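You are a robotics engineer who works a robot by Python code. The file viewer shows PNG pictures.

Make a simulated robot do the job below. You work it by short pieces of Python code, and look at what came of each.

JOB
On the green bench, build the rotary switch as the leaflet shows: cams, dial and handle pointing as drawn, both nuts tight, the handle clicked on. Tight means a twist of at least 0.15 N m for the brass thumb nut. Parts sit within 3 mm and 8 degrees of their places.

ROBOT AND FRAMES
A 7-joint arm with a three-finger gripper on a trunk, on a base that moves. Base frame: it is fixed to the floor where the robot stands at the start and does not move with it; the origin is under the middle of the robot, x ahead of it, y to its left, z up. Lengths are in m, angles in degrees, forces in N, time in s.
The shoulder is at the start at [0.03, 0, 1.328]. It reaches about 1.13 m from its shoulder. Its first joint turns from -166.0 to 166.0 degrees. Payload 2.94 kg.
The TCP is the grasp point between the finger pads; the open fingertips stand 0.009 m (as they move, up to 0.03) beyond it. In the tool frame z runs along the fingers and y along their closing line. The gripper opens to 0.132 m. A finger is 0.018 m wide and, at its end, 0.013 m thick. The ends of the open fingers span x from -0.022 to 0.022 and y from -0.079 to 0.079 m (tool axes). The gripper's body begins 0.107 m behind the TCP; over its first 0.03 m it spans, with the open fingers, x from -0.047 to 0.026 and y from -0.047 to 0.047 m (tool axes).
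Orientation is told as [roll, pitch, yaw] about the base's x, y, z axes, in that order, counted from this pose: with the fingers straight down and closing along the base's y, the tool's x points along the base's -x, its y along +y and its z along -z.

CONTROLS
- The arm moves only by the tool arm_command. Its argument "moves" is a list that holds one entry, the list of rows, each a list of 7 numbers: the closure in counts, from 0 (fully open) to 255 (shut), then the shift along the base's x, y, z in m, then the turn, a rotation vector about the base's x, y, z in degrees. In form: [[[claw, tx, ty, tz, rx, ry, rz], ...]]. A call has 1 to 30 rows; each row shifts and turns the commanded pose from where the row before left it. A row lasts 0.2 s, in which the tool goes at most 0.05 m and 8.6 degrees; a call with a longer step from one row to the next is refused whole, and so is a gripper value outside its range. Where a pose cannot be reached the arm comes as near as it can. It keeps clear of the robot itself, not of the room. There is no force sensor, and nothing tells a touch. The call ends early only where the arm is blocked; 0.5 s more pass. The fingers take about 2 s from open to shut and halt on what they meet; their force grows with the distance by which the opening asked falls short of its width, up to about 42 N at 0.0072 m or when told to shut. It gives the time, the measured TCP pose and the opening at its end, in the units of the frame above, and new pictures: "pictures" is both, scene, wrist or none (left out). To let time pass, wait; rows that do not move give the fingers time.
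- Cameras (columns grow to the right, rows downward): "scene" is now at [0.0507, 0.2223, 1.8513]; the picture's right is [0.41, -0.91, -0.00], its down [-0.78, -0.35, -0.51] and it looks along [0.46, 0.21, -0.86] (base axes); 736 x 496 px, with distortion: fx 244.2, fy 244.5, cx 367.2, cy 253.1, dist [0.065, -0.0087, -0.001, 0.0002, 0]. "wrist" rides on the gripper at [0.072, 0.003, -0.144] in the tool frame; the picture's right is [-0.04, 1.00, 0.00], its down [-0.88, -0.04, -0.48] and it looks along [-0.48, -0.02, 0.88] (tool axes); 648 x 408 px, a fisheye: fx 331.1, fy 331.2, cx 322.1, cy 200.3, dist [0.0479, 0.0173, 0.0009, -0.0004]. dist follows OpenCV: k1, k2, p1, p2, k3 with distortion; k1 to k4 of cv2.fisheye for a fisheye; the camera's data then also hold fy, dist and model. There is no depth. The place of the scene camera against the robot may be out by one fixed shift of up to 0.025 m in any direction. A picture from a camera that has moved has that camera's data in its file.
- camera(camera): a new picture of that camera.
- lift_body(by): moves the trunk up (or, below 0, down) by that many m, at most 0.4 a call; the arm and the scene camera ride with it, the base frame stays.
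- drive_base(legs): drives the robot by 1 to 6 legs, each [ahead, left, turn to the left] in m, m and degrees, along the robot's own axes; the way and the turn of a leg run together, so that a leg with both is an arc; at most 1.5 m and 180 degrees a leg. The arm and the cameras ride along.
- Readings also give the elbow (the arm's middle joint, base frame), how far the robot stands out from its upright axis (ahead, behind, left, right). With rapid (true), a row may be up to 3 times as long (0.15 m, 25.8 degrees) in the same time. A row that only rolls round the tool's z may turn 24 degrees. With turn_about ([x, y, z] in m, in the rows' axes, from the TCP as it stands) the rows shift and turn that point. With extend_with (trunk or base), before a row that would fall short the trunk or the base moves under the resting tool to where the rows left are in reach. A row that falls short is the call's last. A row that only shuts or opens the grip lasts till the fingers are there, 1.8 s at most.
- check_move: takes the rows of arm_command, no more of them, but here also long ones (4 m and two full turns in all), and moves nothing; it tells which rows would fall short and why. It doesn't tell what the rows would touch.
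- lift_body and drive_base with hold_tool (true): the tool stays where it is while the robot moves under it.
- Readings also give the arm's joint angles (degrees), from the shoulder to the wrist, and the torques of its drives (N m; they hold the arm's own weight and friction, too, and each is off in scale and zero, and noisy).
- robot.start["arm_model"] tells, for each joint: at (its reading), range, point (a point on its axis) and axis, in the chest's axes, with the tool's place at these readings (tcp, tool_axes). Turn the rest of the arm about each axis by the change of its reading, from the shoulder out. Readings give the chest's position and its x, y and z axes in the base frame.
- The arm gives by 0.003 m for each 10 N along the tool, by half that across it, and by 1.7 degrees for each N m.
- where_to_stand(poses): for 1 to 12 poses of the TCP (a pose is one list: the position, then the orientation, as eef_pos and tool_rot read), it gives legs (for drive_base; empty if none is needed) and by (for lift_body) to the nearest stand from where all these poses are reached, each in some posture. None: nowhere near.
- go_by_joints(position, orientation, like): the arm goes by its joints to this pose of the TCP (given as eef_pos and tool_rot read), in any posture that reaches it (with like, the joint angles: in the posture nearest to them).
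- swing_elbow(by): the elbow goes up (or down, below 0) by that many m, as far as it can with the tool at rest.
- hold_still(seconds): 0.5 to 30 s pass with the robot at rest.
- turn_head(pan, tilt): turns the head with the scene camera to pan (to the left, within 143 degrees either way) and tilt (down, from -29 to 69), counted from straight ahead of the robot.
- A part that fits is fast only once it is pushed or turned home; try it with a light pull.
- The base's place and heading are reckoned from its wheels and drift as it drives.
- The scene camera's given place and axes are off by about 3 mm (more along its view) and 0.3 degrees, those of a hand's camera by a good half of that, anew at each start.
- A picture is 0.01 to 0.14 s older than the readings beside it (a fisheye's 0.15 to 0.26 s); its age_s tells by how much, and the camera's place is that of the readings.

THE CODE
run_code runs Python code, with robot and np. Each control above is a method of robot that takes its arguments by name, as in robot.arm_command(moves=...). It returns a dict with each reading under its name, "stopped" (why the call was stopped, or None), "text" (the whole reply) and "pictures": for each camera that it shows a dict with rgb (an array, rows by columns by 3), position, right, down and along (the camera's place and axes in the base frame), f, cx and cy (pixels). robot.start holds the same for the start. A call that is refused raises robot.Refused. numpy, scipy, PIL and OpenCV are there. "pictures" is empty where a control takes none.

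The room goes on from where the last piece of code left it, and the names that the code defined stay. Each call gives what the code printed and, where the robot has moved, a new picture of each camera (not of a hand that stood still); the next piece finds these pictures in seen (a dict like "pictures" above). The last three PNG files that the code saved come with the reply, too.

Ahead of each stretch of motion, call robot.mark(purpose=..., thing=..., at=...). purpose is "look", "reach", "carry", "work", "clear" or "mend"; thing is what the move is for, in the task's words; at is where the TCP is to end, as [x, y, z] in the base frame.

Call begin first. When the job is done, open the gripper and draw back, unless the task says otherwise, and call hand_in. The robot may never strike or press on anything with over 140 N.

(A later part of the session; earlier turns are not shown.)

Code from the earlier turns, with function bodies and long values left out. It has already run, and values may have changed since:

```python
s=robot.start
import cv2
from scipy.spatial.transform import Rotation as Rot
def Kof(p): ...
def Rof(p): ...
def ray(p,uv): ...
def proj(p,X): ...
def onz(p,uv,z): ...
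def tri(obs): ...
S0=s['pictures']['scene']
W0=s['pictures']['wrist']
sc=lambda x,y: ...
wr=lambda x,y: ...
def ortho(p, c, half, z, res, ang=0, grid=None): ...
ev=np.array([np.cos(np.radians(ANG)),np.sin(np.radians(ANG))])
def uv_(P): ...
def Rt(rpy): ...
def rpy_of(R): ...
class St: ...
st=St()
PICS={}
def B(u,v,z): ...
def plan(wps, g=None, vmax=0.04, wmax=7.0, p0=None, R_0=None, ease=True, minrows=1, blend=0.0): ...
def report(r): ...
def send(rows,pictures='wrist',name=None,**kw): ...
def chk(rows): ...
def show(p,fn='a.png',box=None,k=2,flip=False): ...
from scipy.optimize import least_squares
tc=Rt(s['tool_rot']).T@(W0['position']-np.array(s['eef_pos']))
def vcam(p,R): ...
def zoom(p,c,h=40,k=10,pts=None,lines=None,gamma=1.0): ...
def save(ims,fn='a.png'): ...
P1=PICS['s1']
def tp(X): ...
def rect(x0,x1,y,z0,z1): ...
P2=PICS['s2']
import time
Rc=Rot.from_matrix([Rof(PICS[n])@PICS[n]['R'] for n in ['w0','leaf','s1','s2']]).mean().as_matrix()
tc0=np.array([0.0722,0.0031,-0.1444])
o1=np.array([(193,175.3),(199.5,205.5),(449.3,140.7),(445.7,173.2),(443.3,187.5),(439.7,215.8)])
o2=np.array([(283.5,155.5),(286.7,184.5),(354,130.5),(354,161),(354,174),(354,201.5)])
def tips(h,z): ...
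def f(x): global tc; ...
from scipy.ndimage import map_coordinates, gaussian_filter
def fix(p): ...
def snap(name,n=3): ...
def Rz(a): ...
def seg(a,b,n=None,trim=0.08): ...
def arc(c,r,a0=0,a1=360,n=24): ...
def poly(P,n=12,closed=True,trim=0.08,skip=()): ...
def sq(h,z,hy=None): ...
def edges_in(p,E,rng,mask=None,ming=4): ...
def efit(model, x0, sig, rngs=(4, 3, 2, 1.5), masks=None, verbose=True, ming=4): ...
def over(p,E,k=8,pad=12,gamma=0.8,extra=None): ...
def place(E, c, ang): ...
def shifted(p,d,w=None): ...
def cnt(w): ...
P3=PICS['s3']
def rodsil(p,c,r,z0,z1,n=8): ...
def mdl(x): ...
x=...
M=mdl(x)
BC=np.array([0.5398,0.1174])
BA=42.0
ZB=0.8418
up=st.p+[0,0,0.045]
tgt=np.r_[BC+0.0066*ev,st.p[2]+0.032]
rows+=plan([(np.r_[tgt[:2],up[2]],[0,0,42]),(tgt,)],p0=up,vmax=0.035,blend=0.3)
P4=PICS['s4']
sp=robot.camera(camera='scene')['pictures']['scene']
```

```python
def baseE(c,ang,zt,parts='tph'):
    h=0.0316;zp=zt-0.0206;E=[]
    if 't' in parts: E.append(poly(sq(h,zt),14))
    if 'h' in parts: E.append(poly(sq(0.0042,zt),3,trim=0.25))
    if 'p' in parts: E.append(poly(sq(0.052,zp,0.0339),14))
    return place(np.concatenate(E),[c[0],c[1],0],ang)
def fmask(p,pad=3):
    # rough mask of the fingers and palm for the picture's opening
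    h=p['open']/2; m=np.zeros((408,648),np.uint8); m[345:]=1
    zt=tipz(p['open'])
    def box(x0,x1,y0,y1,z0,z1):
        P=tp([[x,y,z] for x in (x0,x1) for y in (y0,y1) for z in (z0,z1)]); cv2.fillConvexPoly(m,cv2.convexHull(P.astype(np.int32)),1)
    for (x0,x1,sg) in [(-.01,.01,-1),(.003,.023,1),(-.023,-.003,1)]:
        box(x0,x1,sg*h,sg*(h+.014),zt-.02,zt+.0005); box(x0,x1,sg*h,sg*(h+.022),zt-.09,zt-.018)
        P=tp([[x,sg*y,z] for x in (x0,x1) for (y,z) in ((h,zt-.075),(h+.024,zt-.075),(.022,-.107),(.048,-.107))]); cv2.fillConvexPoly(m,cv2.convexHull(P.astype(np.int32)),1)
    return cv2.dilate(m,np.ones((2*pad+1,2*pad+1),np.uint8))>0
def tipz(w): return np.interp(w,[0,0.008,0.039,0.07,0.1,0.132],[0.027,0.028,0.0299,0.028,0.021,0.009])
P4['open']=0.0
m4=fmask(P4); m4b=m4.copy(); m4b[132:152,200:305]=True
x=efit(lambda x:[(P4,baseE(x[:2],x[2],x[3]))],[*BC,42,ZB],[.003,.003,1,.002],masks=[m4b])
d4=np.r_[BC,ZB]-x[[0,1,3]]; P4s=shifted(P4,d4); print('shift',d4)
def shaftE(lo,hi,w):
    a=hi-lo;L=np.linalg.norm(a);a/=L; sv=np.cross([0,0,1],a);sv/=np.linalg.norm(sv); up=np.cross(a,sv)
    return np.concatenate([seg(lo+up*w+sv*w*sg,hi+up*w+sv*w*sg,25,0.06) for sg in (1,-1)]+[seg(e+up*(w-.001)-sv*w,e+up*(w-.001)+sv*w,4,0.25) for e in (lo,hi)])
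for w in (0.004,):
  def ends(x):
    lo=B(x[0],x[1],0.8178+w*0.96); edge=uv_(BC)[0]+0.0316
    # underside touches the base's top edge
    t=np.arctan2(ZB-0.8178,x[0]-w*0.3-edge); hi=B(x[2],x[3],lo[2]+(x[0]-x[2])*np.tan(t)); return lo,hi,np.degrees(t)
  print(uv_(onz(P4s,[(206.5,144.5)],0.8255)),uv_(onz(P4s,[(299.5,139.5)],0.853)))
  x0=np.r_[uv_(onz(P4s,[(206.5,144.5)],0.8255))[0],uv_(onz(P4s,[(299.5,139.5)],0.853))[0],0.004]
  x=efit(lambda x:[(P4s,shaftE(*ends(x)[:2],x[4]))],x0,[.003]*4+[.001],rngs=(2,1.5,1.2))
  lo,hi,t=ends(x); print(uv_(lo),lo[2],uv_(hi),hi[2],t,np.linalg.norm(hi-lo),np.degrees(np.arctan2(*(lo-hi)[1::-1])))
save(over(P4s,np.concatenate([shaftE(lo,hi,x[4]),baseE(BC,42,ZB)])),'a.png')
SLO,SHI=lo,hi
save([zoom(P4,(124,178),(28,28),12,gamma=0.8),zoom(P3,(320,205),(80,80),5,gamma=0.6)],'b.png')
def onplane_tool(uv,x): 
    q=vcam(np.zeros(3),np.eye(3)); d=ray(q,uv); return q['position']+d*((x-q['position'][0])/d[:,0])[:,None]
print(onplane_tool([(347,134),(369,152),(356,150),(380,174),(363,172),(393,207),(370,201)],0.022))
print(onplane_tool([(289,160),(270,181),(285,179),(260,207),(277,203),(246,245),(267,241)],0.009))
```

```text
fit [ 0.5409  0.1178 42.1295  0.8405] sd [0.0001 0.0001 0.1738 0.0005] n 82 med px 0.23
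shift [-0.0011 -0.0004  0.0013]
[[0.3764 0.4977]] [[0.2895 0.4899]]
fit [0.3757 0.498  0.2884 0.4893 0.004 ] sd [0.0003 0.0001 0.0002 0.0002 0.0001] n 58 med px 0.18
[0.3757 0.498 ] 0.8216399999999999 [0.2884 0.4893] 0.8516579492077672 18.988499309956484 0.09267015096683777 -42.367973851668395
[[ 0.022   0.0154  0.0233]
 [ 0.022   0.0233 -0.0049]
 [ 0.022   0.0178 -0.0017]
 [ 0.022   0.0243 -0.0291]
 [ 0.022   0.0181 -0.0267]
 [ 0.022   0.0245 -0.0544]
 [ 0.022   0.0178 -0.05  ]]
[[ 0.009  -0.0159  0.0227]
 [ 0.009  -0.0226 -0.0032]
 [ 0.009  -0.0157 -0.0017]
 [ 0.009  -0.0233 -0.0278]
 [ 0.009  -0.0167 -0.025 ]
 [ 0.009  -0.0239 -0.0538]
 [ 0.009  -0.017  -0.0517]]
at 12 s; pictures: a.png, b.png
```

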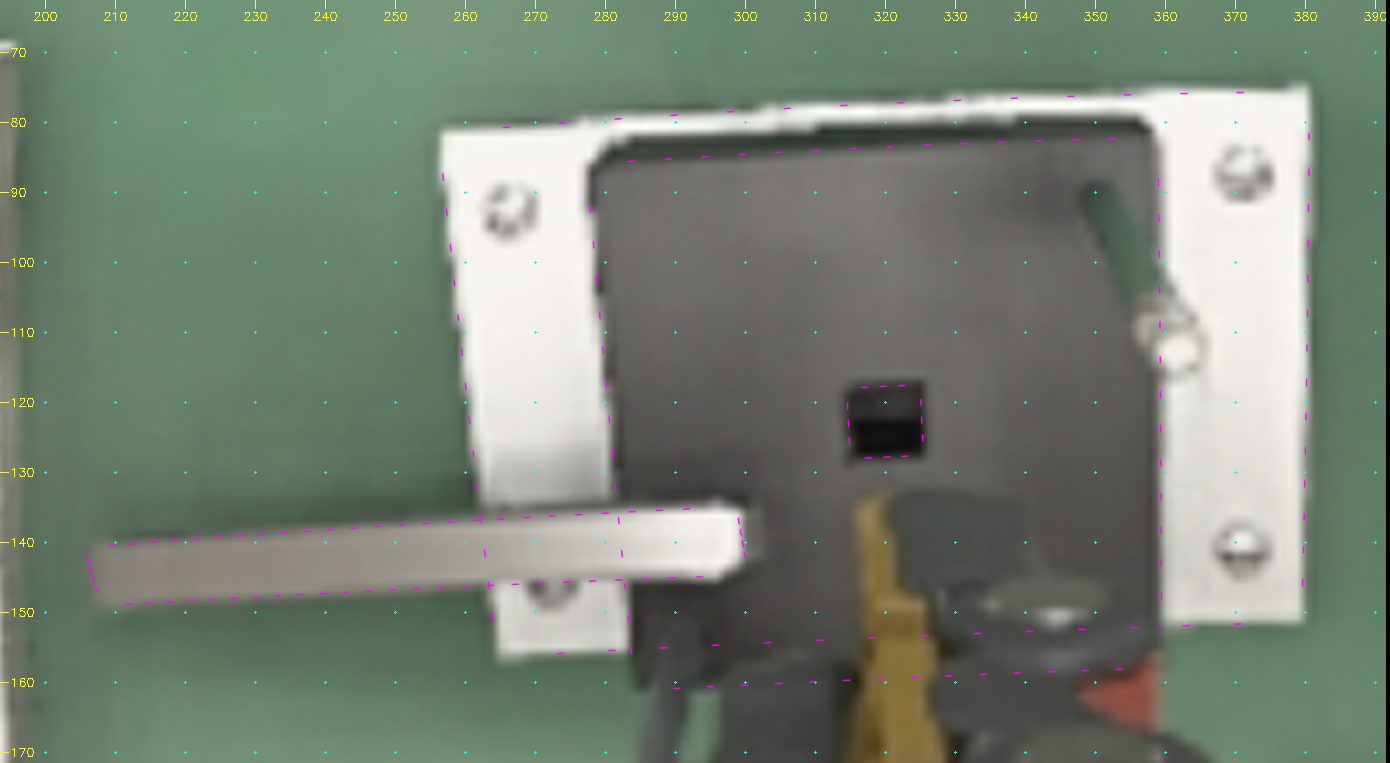

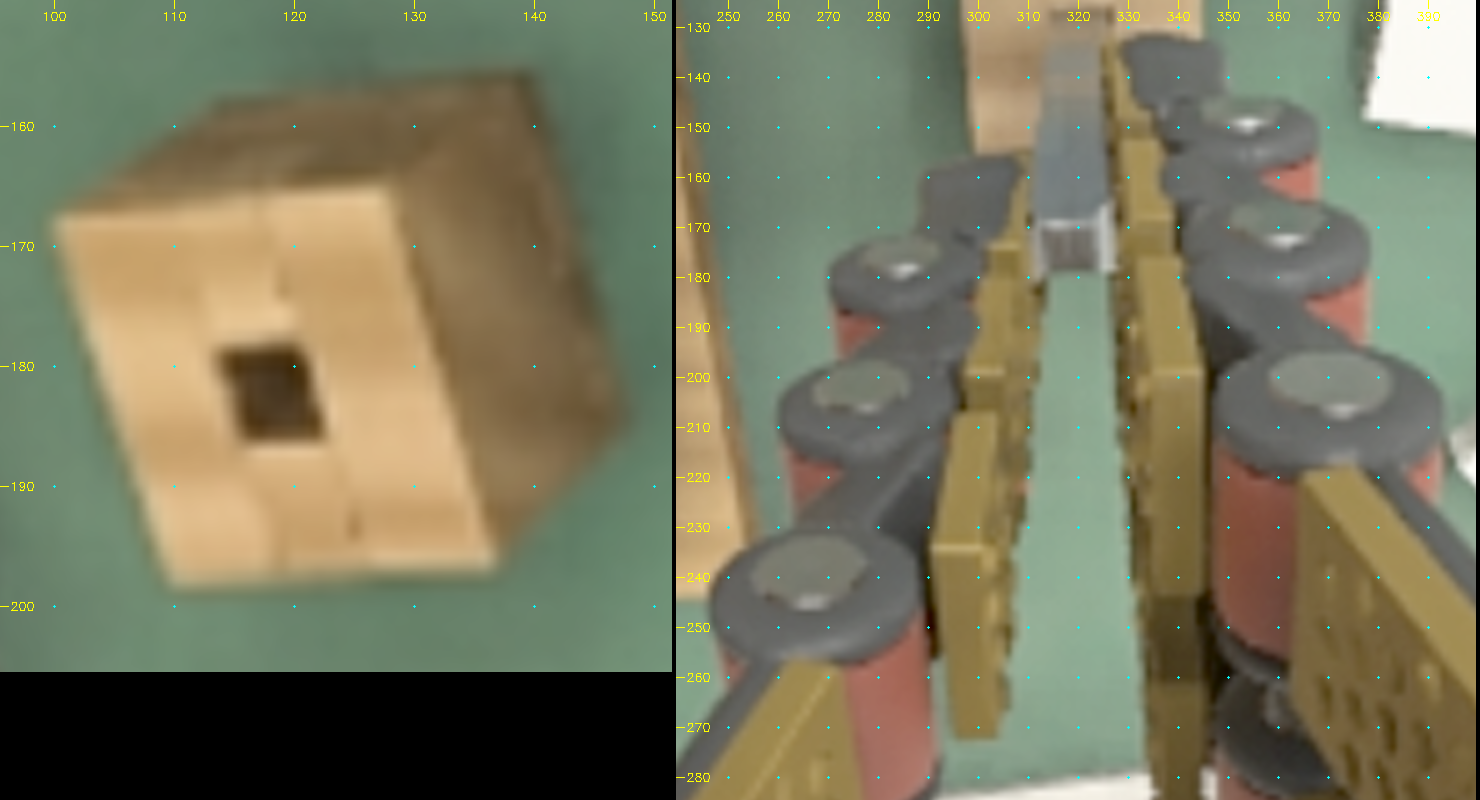

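```python
ax=(SHI-SLO)/np.linalg.norm(SHI-SLO)
G1=SLO+ax*0.0415
yaw1=np.degrees(np.arctan2(*(SLO-SHI)[1::-1]))
T1=np.r_[G1[:2],0.8262+0.028]
print(uv_(G1),G1,T1,yaw1)
R1=Rt([0,0,yaw1]); a_t=R1.T@ax; print('shaft axis in tool',a_t)
BLK=np.array([0.6997,0.0]);
th=np.degrees(np.arccos(-a_t[2]))
R2=Rt([0,th,-138]); print(th,R2@a_t,R2[:,2],R2[:,0])
lo_t=R1.T@(SLO-T1); print(lo_t)
T2=np.r_[BLK,0.85]-R2@lo_t
R3=Rt([0,35,-138]); g3=np.array([0,0,0.016])
T3=np.r_[BLK,0.902]-R3@g3; T4=np.r_[BC,0.904]-R3@g3
def longrows(wps):
    p,R=st.p,st.R;rows=[]
    for q,Q in wps:
        rows.append([st.g]+list(map(float,q-p))+list(map(float,Rot.from_matrix(Q@R.T).as_rotvec(degrees=True)))); p,R=q,Q
    return rows
z=np.array([0,0,1.])
chk(longrows([(T1+0.1*z,R1),(T1,R1),(T1+0.11*z,R1),(T2+0.04*z,R2),(T2-0.02*z,R2),(T3,R3),(T3+0.04*z,R3),(T4+0.04*z,R3),(T4,R3)]))
# own arm model
AM=s['arm_model']
def fk(q):
    M=np.eye(4);pts=[]
    for i in range(7):
        a=np.array(AM['axis'][i]);a=a/np.linalg.norm(a);c=np.array(AM['point'][i]);pts.append((M@np.r_[c,1])[:3])
        Ri=Rot.from_rotvec(a*(q[i]-AM['at'][i]),degrees=True).as_matrix();Mi=np.eye(4);Mi[:3,:3]=Ri;Mi[:3,3]=c-Ri@c;M=M@Mi
    return (M@np.r_[AM['tcp'],1])[:3],M[:3,:3]@np.array(AM['tool_axes']).T,np.array(pts)
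def ik(p,R,q0,chest=None):
    chest=np.array(st.r['chest position']) if chest is None else np.array(chest); lim=np.array(AM['range'])
    C=np.array(st.r['chest axes']).T
    def f(q):
        a,b,_=fk(q); return np.r_[(chest+C@a-p)*1000,Rot.from_matrix(C@b@R.T).as_rotvec(degrees=True)*3,(q-q0)*0.003]
    o=least_squares(f,np.clip(q0,lim[:,0]+.1,lim[:,1]-.1),bounds=(lim[:,0],lim[:,1])); return o.x,np.abs(o.fun[:6]).max()
def follow(wps,chest=None):
    q=np.array(st.r['joint angles']);p,R=st.p,st.R
    for P_,Q in wps:
        w=Rot.from_matrix(Q@R.T).as_rotvec();mx=0
        for f_ in np.linspace(0,1,9)[1:]:
            q2,e=ik(p+(P_-p)*f_,Rot.from_rotvec(w*f_).as_matrix()@R,q,chest);mx=max(mx,np.abs(q2-q).max());q=q2
        print(q.round(0),round(e,1),'maxstep',round(mx)); p,R=P_,Q
follow([(T1+0.1*z,R1),(T1,R1),(T1+0.11*z,R1),(T2+0.04*z,R2),(T2-0.02*z,R2),(T3,R3),(T3+0.04*z,R3),(T4+0.04*z,R3),(T4,R3)])
```

```text
[0.3366 0.4941] [0.5926 0.0794 0.8351] [0.5926 0.0794 0.8542] -42.367973851668395
shaft axis in tool [ 0.9461 -0.     -0.3239]
71.09969078310773 [-0. -0.  1.] [ 0.7031  0.6331 -0.3239] [0.2407 0.2167 0.9461]
[-0.0393  0.      0.0326]
every row is in reach
[-8. 30. 38. 84.  0. 28. 50.] 0.0 maxstep 10
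[-8. 41. 40. 77.  0. 22. 50.] 0.0 maxstep 1
[-8. 29. 38. 84.  0. 29. 50.] 0.0 maxstep 2
[ 22.  41.  61.  64. 111.  65.  14.] 0.0 maxstep 20
[ 22.  50.  59.  57. 112.  66.  13.] 0.0 maxstep 1
[12. 37. 44. 76. 90. 28. 42.] 0.0 maxstep 7
[12. 33. 42. 81. 87. 28. 46.] 0.0 maxstep 1
[ -1.   6.  70.  91. 121.  26.  21.] 0.0 maxstep 4
[ -1.  10.  74.  85. 125.  28.  17.] 0.0 maxstep 1
at 12 s; pictures: scene, wrist
```

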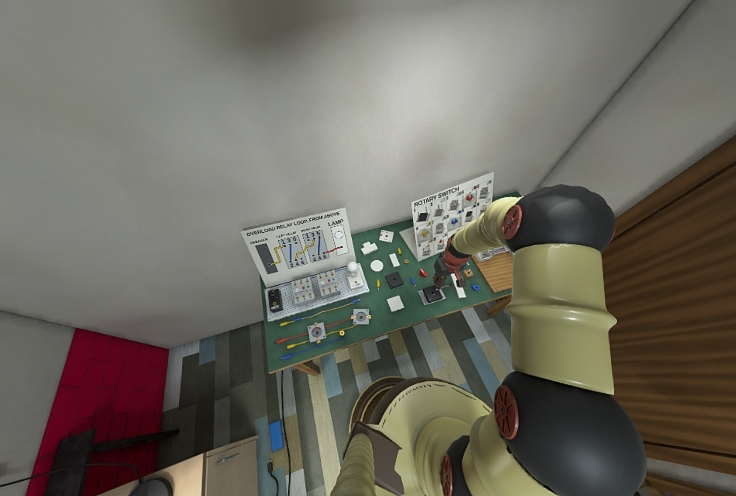

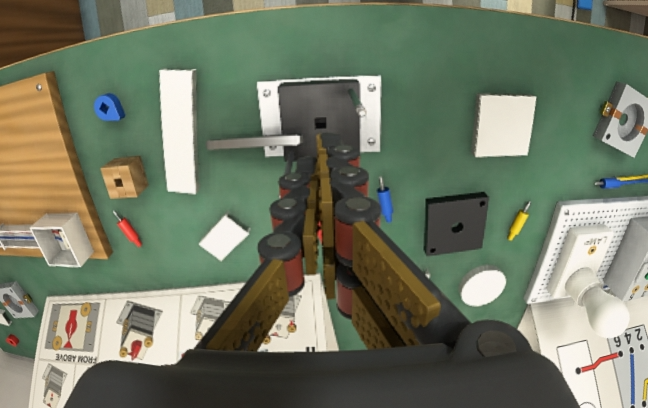

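```python
robot.mark(purpose='mend',thing='shaft',at=list(map(float,T1)))
rows=plan([(np.r_[T1[:2],0.957],R1),(np.r_[T1[:2],0.888],)],g=cnt(0.028),vmax=0.025,wmax=7.5)
send(rows,pictures=None,name='m1')
show(PICS['m1'],'a.png',k=2.4,flip=True)
```

```text
t 15.7 pos [0.5903, 0.0805, 0.8886] rot [-0.1, -0.2, -42.2] open 0.0279 err mm [-2.3  1.   0.6] stopped None
   q [-8.1, 35.8, 40.3, 80.5, -0.3, 23.2, 50.6] tq [1.56, -32.46, -20.27, -5.68, 0.02, 0.06, -0.14]
at 16 s; pictures: scene, wrist, a.png
```

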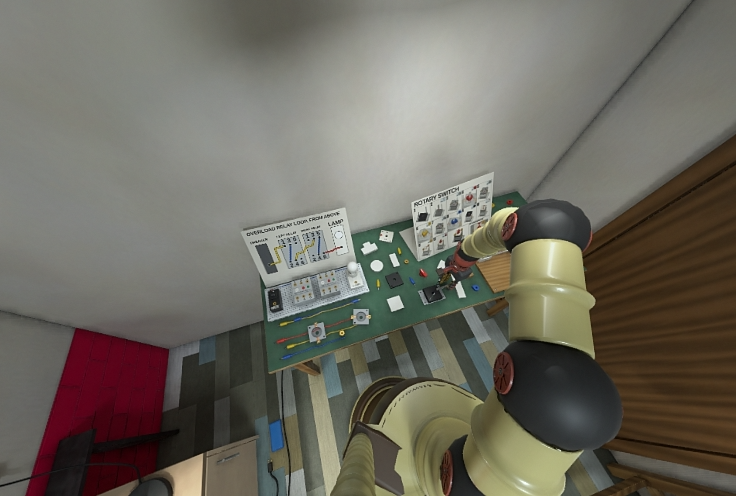

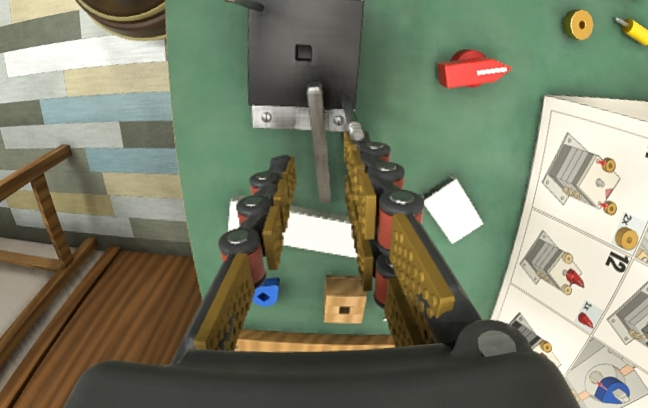

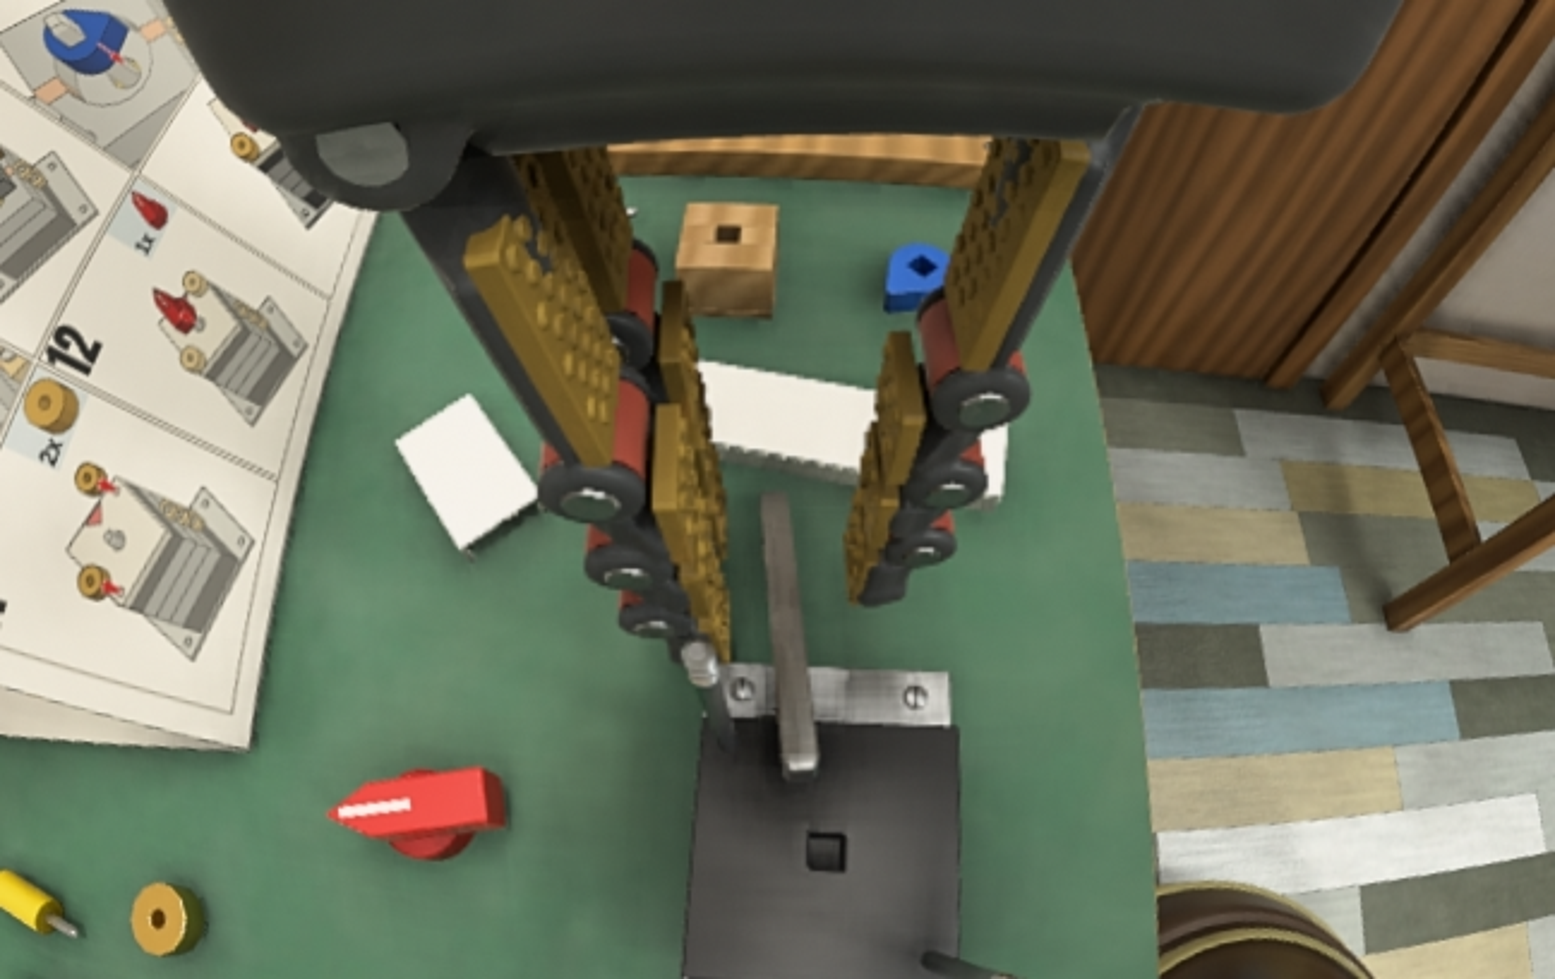

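```python
M1=PICS['m1']; mm=fmask(M1); mm[80:140,303:330]=True
def locate(p,mask,E=None,sig=0.002,rot=0.08,rngs=(4,3,2,1.5)):
    # correct a picture's pose on the base model; returns corrected picture
    E=baseE(BC,BA,ZB) if E is None else E
    def mdl(x):
        q=shifted(p,x[:3],x[3:6]); return [(q,E)]
    x=efit(mdl,[0]*6,[sig,sig,0.001,rot,rot,rot],masks=[mask],rngs=rngs)
    q=shifted(p,x[:3],x[3:6]); q['Rt']=Rot.from_rotvec(x[3:6],degrees=True).as_matrix()@p['Rt']; q['T']=q['position']-q['Rt']@tc
    print('tcp',q['T'],'cmd',p['cmd'],'true-cmd mm',((q['T']-p['cmd'])*1000).round(1),'rpy',rpy_of(q['Rt']).round(2))
    return q
M1s=locate(M1,mm)
def mdl(x):
    lo=B(x[0],x[1],x[2]);hi=B(x[3],x[4],x[5]);E=shaftE(lo,hi,0.004); return [(P4s,E),(M1s,E)]
x=efit(mdl,np.r_[uv_(SLO),SLO[2],uv_(SHI),SHI[2]],[.002,.002,.001]*2,rngs=(3,2,1.5,1.2))
lo=B(*x[:3]);hi=B(*x[3:6]);print(np.linalg.norm(hi-lo),np.degrees(np.arctan2(*(lo-hi)[1::-1])))
save([over(M1s,np.concatenate([shaftE(lo,hi,.004),baseE(BC,42,ZB)]),5),zoom(M1,(322,190),(15,20),14),zoom(M1,(315,95),(15,20),14)],'a.png')
def blockE(c,ang,zt=0.8419,hh=0.0046): return place(np.concatenate([poly(sq(0.0167,zt),10),poly(sq(hh,zt),3,trim=0.25)]),[c[0],c[1],0],ang)
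x=efit(lambda x:[(P4s,blockE(x[:2],x[2],x[3],x[4])),(M1s,blockE(x[:2],x[2],x[3],x[4]))],[*BLK,42,0.8419,0.0046],[.003,.003,2,.002,.001],rngs=(3,2,1.5))
save([over(p,blockE(x[:2],x[2],x[3],x[4])) for p in (P4s,M1s)],'b.png'); xblk=x
```

```text
fit [ 0.0006 -0.0015  0.0017 -0.0489 -0.028  -0.0155] sd [0.0003 0.0003 0.0003 0.0775 0.0777 0.0721] n 68 med px 0.28
tcp [0.5912 0.0794 0.8904] cmd [0.5926 0.0795 0.888 ] true-cmd mm [-1.3 -0.1  2.4] rpy [ -0.17  -0.16 -42.2 ]
fit [0.3757 0.4986 0.8208 0.2889 0.4877 0.855 ] sd [0.0004 0.0001 0.0006 0.0002 0.0001 0.0005] n 111 med px 0.25
0.09395227504531803 -40.96167706144827
fit [ 0.701  -0.0008 42.5062  0.8427  0.0047] sd [0.0004 0.0003 0.5681 0.0005 0.0002] n 104 med px 0.41
at 16 s; pictures: a.png, b.png
```

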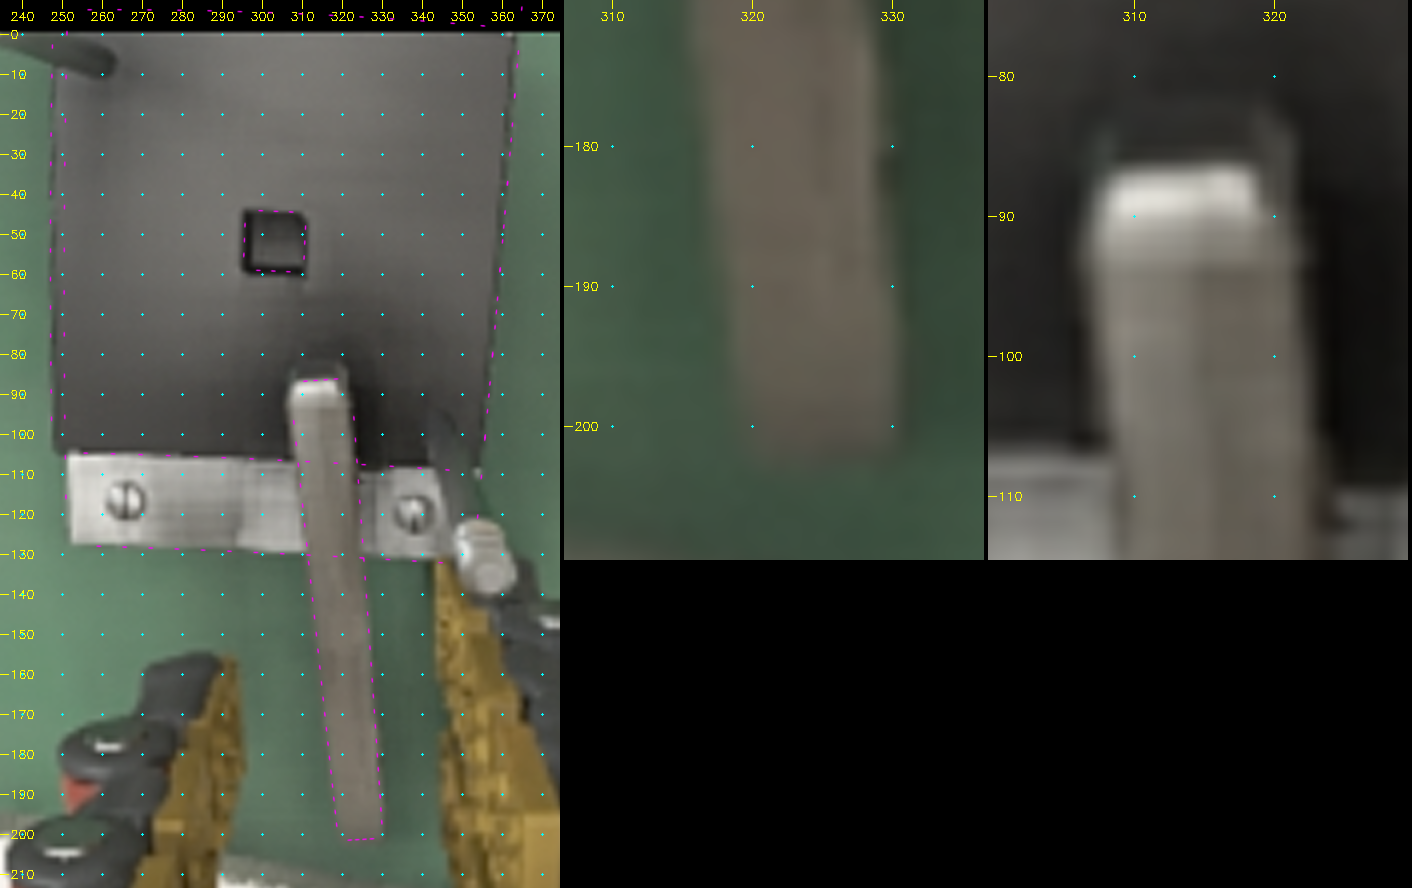

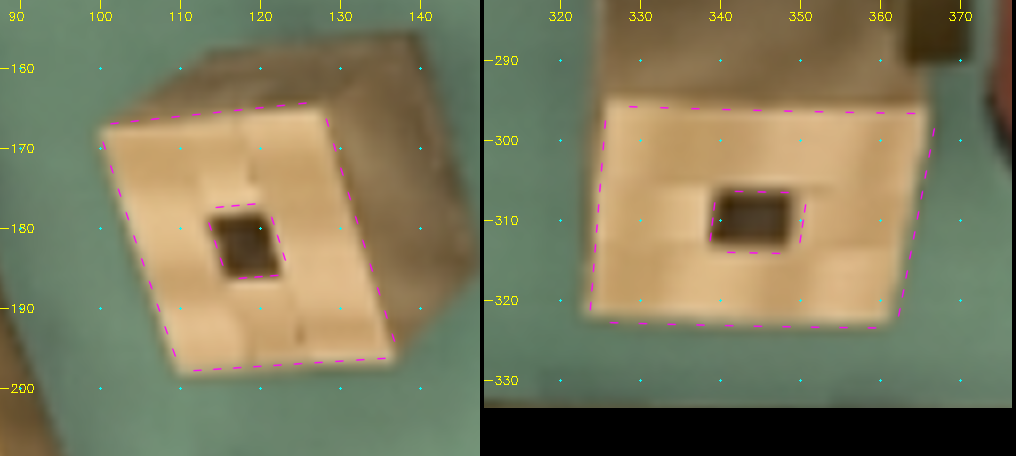

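```python
def camof(p,T_,Rt_,tc_,Rc_):
    q=dict(p); q['position']=T_+Rt_@tc_; q['right'],q['down'],q['along']=Rc_@Rt_.T; q['T']=T_; q['Rt']=Rt_; return q
def prep(p):
    if 'f32' not in p: p['f32']=[gaussian_filter(p['rgb'][...,c].astype(np.float32),0.5) for c in range(3)]
for p in PICS.values(): prep(p)
W0['open']=P1['open']=0.1319;P2['open']=0.0393;PICS['leaf']['open']=0.1319
names=['w0','s1','s2','s3','s4','m1']
msk={n:fmask(PICS[n],1) for n in names}; msk['s4']=m4b; msk['m1']=mm
msk['s1'][112:156,308:326]=True; msk['s2'][120:172,308:327]=True; msk['s3'][124:180,308:328]=True
def dR(w): return Rot.from_rotvec(w,degrees=True).as_matrix()
def cal(x):
    Rc_=dR(x[0:3])@Rc
    # translation follows from the fingertips for this rotation
    key=tuple(np.round(x[0:3],9))
    if key not in _c:
        def f(t):
            q=camof(W0,np.zeros(3),np.eye(3),tc+t[:3],Rc_); return np.r_[(proj(q,tips(.06595,.009))-o1).ravel(),(proj(q,tips(.01965,t[3]))-o2).ravel()]
        t=np.array([0,0,0,.03])
        for it in range(3):
            r=f(t);J=np.array([(f(t+e*1e-6)-r)/1e-6 for e in np.eye(4)]).T;t=t-np.linalg.lstsq(J,r,rcond=None)[0]
        _c[key]=tc+t[:3]
    return _c[key]+x[3:6],Rc_
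_c={}
def mdl(x):
    tc_,Rc_=cal(x); out=[]
    c=[x[6],x[7],0];ang=x[8];zt=x[9];h=x[10];zp=x[11]
    Eb=place(np.concatenate([poly(sq(h,zt),10),poly(sq(x[12],zt),3,trim=0.25)]),c,ang)
    pl=place(poly(sq(x[13],zp,x[14]),10),c,ang)
    Ek=place(np.concatenate([poly(sq(x[19],x[18]),10)]),[x[15],x[16],0],x[17]); Eh=place(poly(sq(x[20],x[18]),3,trim=.25),[x[15],x[16],0],x[17])
    rods=place([[x[21],x[21],0],[-x[21],-x[21],0]],c,ang)
    for i,n in enumerate(names):
        p=PICS[n]; k=23+6*i
        q=camof(p,p['T']+x[k:k+3],dR(x[k+3:k+6])@p['Rt'],tc_,Rc_)
        E=[Eb]
        if n=='m1': E+=[pl[10:20]]
        elif n=='s4': E+=[pl[:20],pl[30:]]
        else: E+=[pl[4:20]]+[rodsil(q,r,x[22],zt+.005,0.914) for r in rods]
        if n!='w0': E+=[Ek]
        if n in('s4','m1'): E+=[Eh]
        out.append((q,np.concatenate(E)))
    return out
x0=[0]*6+[*BC,42,ZB,0.0316,0.8212,0.0042,0.052,0.0339,0.7002,0,42,0.842,0.0167,0.0042,0.0249,0.0023]+[0]*36
sg=[.17]*3+[.0003]*3+[.003,.003,1,.003,.001,.003,.001,.002,.002,.003,.003,1,.003,.001,.001,.001,.0005]+([.0007]*3+[.07]*3)*6
t0=time.time()
x=efit(mdl,x0,sg,rngs=(3,2,1.3),masks=[msk[n] for n in names]);print(time.time()-t0)
xcal=x.copy(); print(cal(x))
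for (q,E),n in zip(mdl(x),names): print(n,q['T'],((q['T']-PICS[n]['tcp'])*1000).round(1),((q['T']-PICS[n]['cmd'])*1000).round(1) if 'cmd' in PICS[n] else '',rpy_of(q['Rt']).round(2))
```

```text
fit [ 0.0343 -0.1312 -0.0521 -0.0001  0.0001 -0.      0.5398  0.1182 42.1946  0.8415  0.0317  0.8201  0.0044  0.0516  0.0339  0.7002  0.0004 41.8273  0.8424
  0.0165  0.0043  0.0249  0.0023 -0.0004  0.0003  0.0001  0.0095  0.0089  0.0214  0.0011  0.0002  0.0003  0.0491 -0.0724  0.1404  0.0005  0.0002 -0.0006
 -0.0117  0.026  -0.0839 -0.0007 -0.0001 -0.0006 -0.0183  0.0455 -0.0508 -0.0009  0.     -0.0004  0.0062  0.0169 -0.054   0.0005 -0.0007  0.0013 -0.0148
 -0.0031  0.0281] sd [0.0728 0.083  0.1075 0.0003 0.0003 0.0003 0.0004 0.0005 0.1464 0.0007 0.0001 0.0008 0.0001 0.0002 0.0001 0.0005 0.0004 0.2646 0.0008 0.0001 0.0001 0.0001
 0.     0.0006 0.0006 0.0006 0.0611 0.065  0.065  0.0004 0.0004 0.0004 0.0651 0.0616 0.0481 0.0004 0.0004 0.0004 0.0647 0.0608 0.0442 0.0004 0.0004 0.0004
 0.0648 0.0608 0.0448 0.0005 0.0004 0.0005 0.0666 0.0658 0.0459 0.0004 0.0005 0.0004 0.0686 0.0678 0.0485] n 654 med px 0.15
13.430101156234741
(array([ 0.0733,  0.0041, -0.143 ]), array([[-0.0434,  0.9991, -0.0035],
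       [-0.8782, -0.0398, -0.4767],
       [-0.4764, -0.0176,  0.879 ]]))
w0 [ 0.4989 -0.1989  1.1196] [-0.6  0.1 -0.3]  [0.01 0.09 0.02]
s1 [0.702  0.0044 0.9671] [0.6 0.2 0.8]  [-0.12 -0.23 44.97]
s2 [0.705  0.0053 0.9331] [ 0.4  0.3 -1.1]  [-0.02  0.17 41.8 ]
s3 [0.7056 0.0036 0.9234] [-1.   0.1  0.1] [-0.9 -0.6  0.4] [ 0.01 -0.09 41.8 ]
s4 [0.5432 0.1205 0.9561] [-1.3 -0.3 -0.4] [-1.6 -1.3  1.1] [ 0.07  0.2  41.85]
m1 [0.5911 0.0803 0.8899] [ 0.8 -0.2  1.3] [-1.5  0.9  1.9] [ -0.16  -0.12 -42.16]
at 16 s; pictures: none, as the robot has not moved
```

```python
M=mdl(xcal); CAL={n:q for (q,E),n in zip(M,names)}
Rc_old=Rc.copy(); tc_new,Rc_new=cal(xcal); tc_new=tc_new.copy()
def fix(p):
    if p.get('fixed'): return p
    Rtool=Rot.from_matrix([Rc_old.T@Rof(p),p['R'].T]).mean().as_matrix().T
    T_=0.5*(p['position']-Rtool@tc0+p['tcp'])
    p['raw']=(p['position'].copy(),Rof(p)); p.update(camof(p,T_,Rtool,tc,Rc)); p['fixed']=True; prep(p)
    return p
tc,Rc=tc_new,Rc_new
for n in PICS: PICS[n].update(camof(PICS[n],PICS[n]['T'],PICS[n]['Rt'],tc,Rc))
BC=xcal[6:8].copy();BA=42.1;ZB=0.8415;BLK=xcal[15:17].copy();ZT=0.8172
def baseE(c,ang,zt,parts='tph'):
    zp=zt-0.0214;E=[]
    if 't' in parts: E.append(poly(sq(0.0317,zt),14))
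    if 'h' in parts: E.append(poly(sq(0.0044,zt),3,trim=0.25))
    if 'p' in parts: E.append(poly(sq(0.0516,zp,0.0339),14))
    return place(np.concatenate(E),[c[0],c[1],0],ang)
def mdl2(x):
    lo=B(x[0],x[1],x[2]);hi=B(x[3],x[4],x[5]);E=shaftE(lo,hi,0.004); return [(CAL['s4'],E),(CAL['m1'],E)]
x=efit(mdl2,np.r_[uv_(SLO),SLO[2],uv_(SHI),SHI[2]],[.002,.002,.001]*2,rngs=(3,2,1.5,1.2))
lo=B(*x[:3]);hi=B(*x[3:6]);print(np.linalg.norm(hi-lo),np.degrees(np.arctan2(*(lo-hi)[1::-1])),np.degrees(np.arcsin((hi-lo)[2]/np.linalg.norm(hi-lo))))
SLO,SHI=lo,hi; ax=(hi-lo)/np.linalg.norm(hi-lo); G1=SLO+ax*0.0415; yaw1=np.degrees(np.arctan2(*(SLO-SHI)[1::-1]))
err=CAL['m1']['T']-M1['cmd']
T1=np.r_[G1[:2],0.826+0.028]; print(G1,T1,err)
```

```text
fit [0.3755 0.4992 0.8191 0.2883 0.4882 0.8537] sd [0.0004 0.0001 0.0006 0.0002 0.0001 0.0005] n 112 med px 0.27
0.09439491581759779 -40.89967677189329 21.510505683940337
[0.5931 0.0792 0.8343] [0.5931 0.0792 0.854 ] [-0.0015  0.0009  0.0019]
at 16 s; pictures: none, as the robot has not moved
```

```python
tgt=T1-np.array([-0.001,0.0006,0.0012]); R1=Rt([0,0,yaw1])
rows=plan([(tgt,R1)],g=cnt(0.022),vmax=0.012)+[[255,0,0,0,0,0,0]]
send(rows,pictures=None,name='m2')
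show(PICS['m2'],'a.png',k=2.4,flip=True)
save(zoom(PICS['m2'],(320,160),(60,75),7,gamma=0.7),'b.png')
```

```text
t 18.1 pos [0.5935, 0.0797, 0.852] rot [-0.2, -0.1, -40.9] open 0.0078 err mm [-0.6  1.1 -0.8] stopped None
   q [-8.0, 40.1, 40.7, 77.5, -0.5, 21.4, 49.4] tq [1.94, -32.47, -20.19, -5.15, 0.08, 0.17, -0.18]
at 18 s; pictures: scene, wrist, a.png, b.png
```

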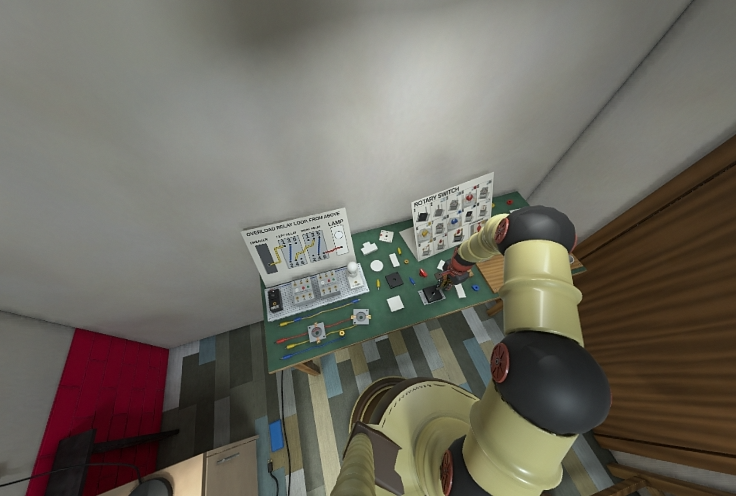

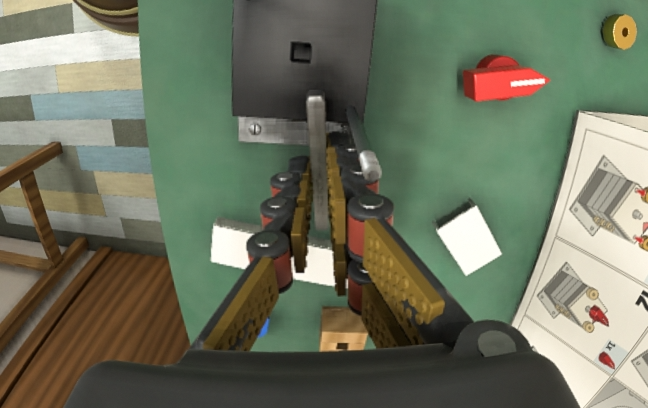

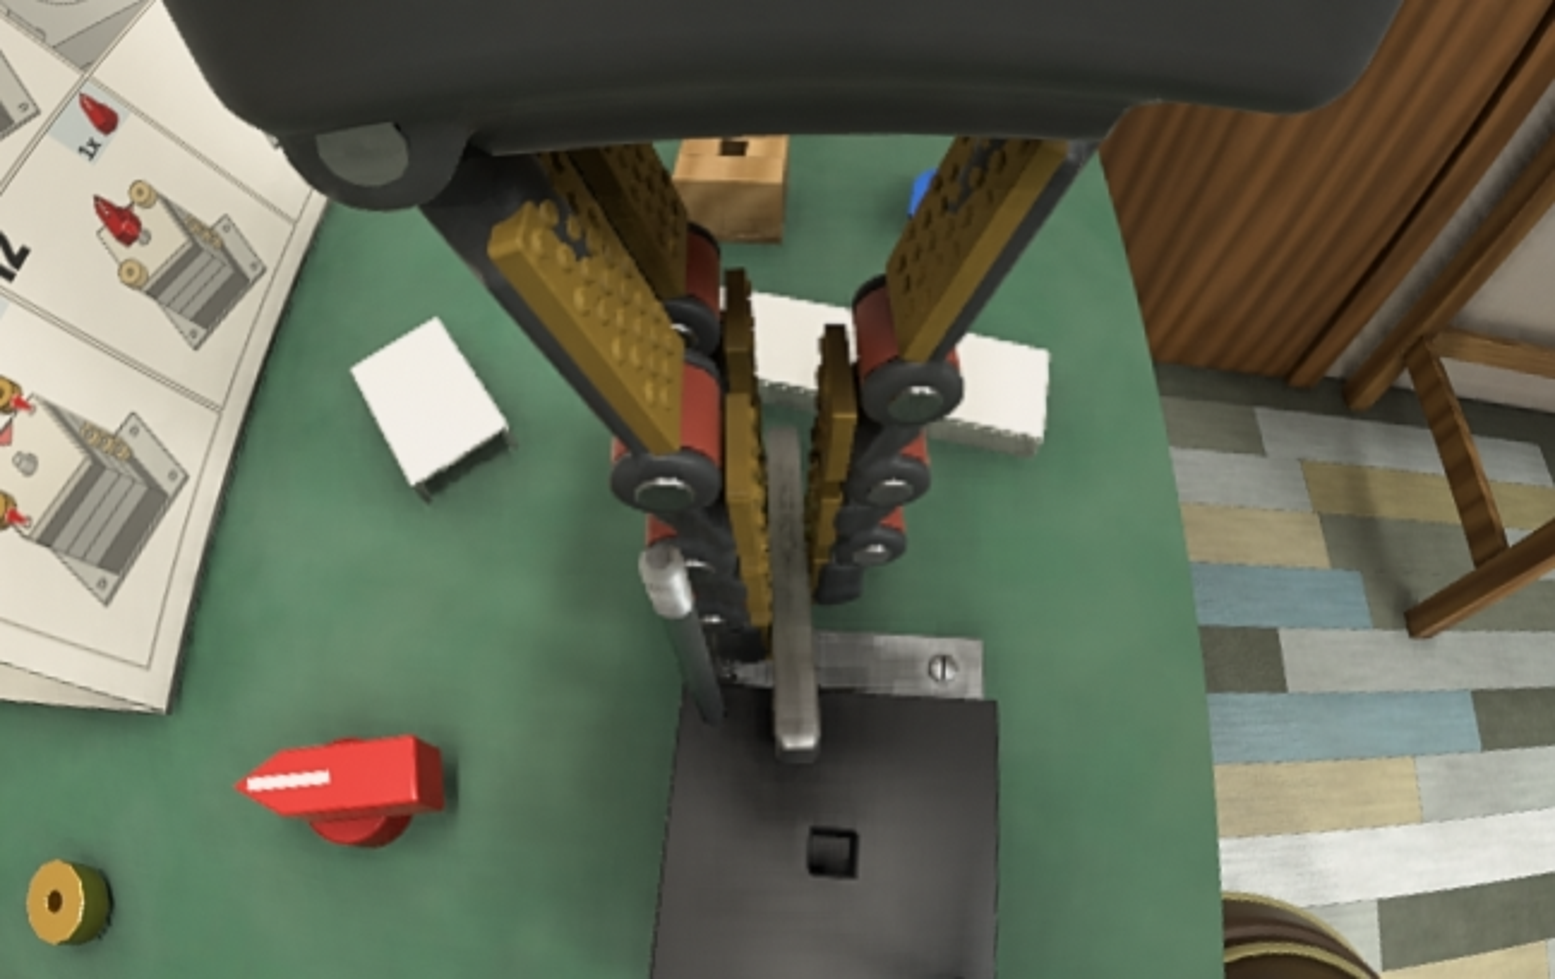

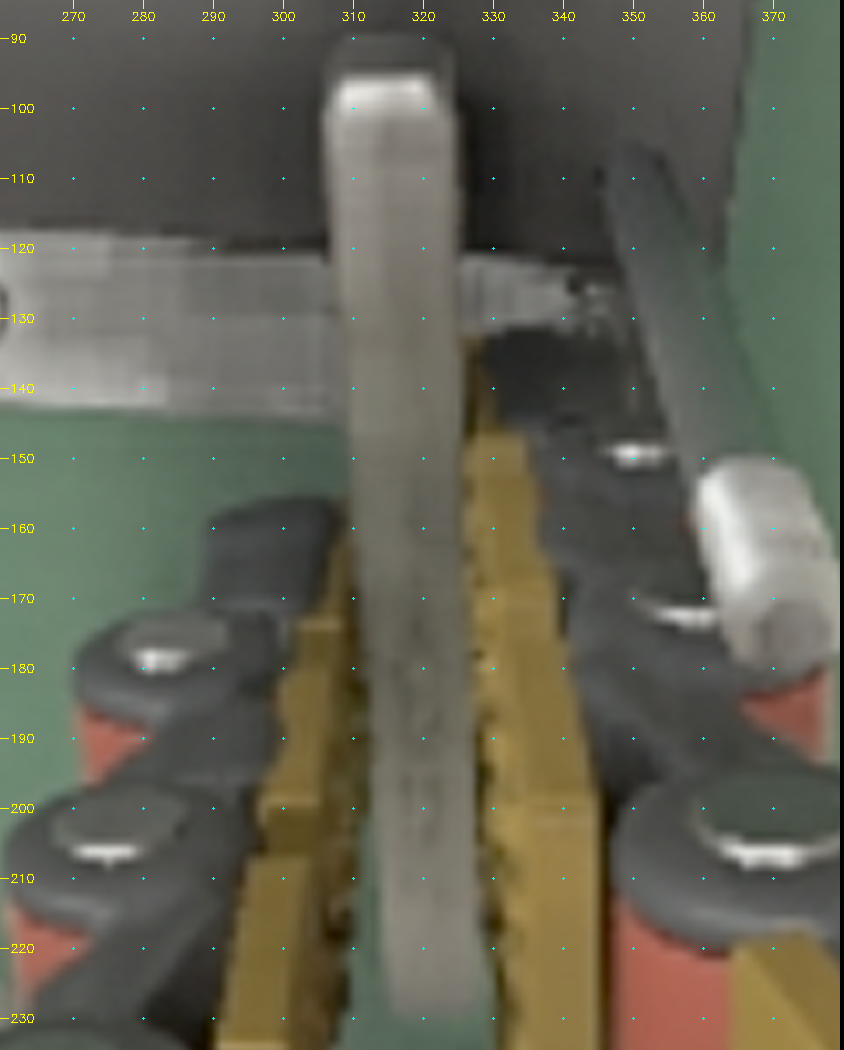

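```python
M2=PICS['m2']; mm=fmask(M2); mm[88:230,303:330]=True; mm[100:180,344:382]=True
M2s=locate(M2,mm)
def mdl2(x):
    lo=B(x[0],x[1],x[2]);hi=B(x[3],x[4],x[5]);E=shaftE(lo,hi,0.004); return [(M2s,E)]
x=efit(mdl2,np.r_[uv_(SLO),SLO[2],uv_(SHI),SHI[2]],[.001,.002,.0003]*2,rngs=(3,2,1.5,1.2))
lo=B(*x[:3]);hi=B(*x[3:6]); lo_t=M2s['Rt'].T@(lo-M2s['T']);hi_t=M2s['Rt'].T@(hi-M2s['T']); a_t=(hi_t-lo_t)/np.linalg.norm(hi_t-lo_t)
print(lo_t,hi_t,a_t,np.linalg.norm(hi-lo))
th=np.degrees(np.arctan2(a_t[0],-a_t[2])); R2=Rt([0,th,-138.1]); print(th,R2@a_t)
T2=np.r_[BLK,0.8424+0.012]-R2@lo_t
robot.mark(purpose='mend',thing='shaft',at=list(map(float,T2-[0,0,0.025])))
p1=st.p+[0,0,0.04]; p2=st.p+B(0.04,0,0.09)
Rm=Rot.from_rotvec(Rot.from_matrix(R2@st.R.T).as_rotvec()*0.1).as_matrix()@st.R
rows=plan([(p1,),(p2,Rm),(T2+[0,0,0.04],R2),(T2,)],vmax=0.02,wmax=6.5,blend=0.6)
print(len(rows)); r=chk(rows)
if 'every row' in r['text']:
    send(rows,pictures=None,name='m3')
    show(PICS['m3'],'a.png',k=2.4,flip=False)
    save(zoom(PICS['m3'],(320,190),(60,105),5,gamma=0.7),'b.png')
```

```text
fit [-0.0006 -0.0001 -0.      0.0036 -0.0103 -0.0339] sd [0.0002 0.0002 0.0002 0.0755 0.0768 0.0709] n 62 med px 0.22
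tcp [0.5928 0.0794 0.8527] cmd [0.5941 0.0786 0.8528] true-cmd mm [-1.4  0.8 -0.1] rpy [ -0.22  -0.1  -40.9 ]
fit [0.3763 0.4986 0.8192 0.2883 0.4887 0.8537] sd [0.0003 0.0001 0.0003 0.0001 0.0001 0.0003] n 54 med px 0.28
[-0.0396 -0.0004  0.0336] [ 0.0488  0.0006 -0.0011] [ 0.931   0.0108 -0.365 ] 0.0950216778542694
68.5924742168078 [ 0.0072 -0.0081  0.9999]
25
every row is in reach
t 24.2 pos [0.6864, -0.0104, 0.9042] rot [-0.1, 68.4, -138.1] open 0.0078 err mm [-1.6  0.8  0.6] stopped None
   q [20.7, 44.7, 57.5, 65.1, 112.2, 63.2, 12.4] tq [1.74, -32.27, -18.26, -4.3, 0.6, 2.37, -0.22]
at 24 s; pictures: scene, wrist, a.png, b.png
```

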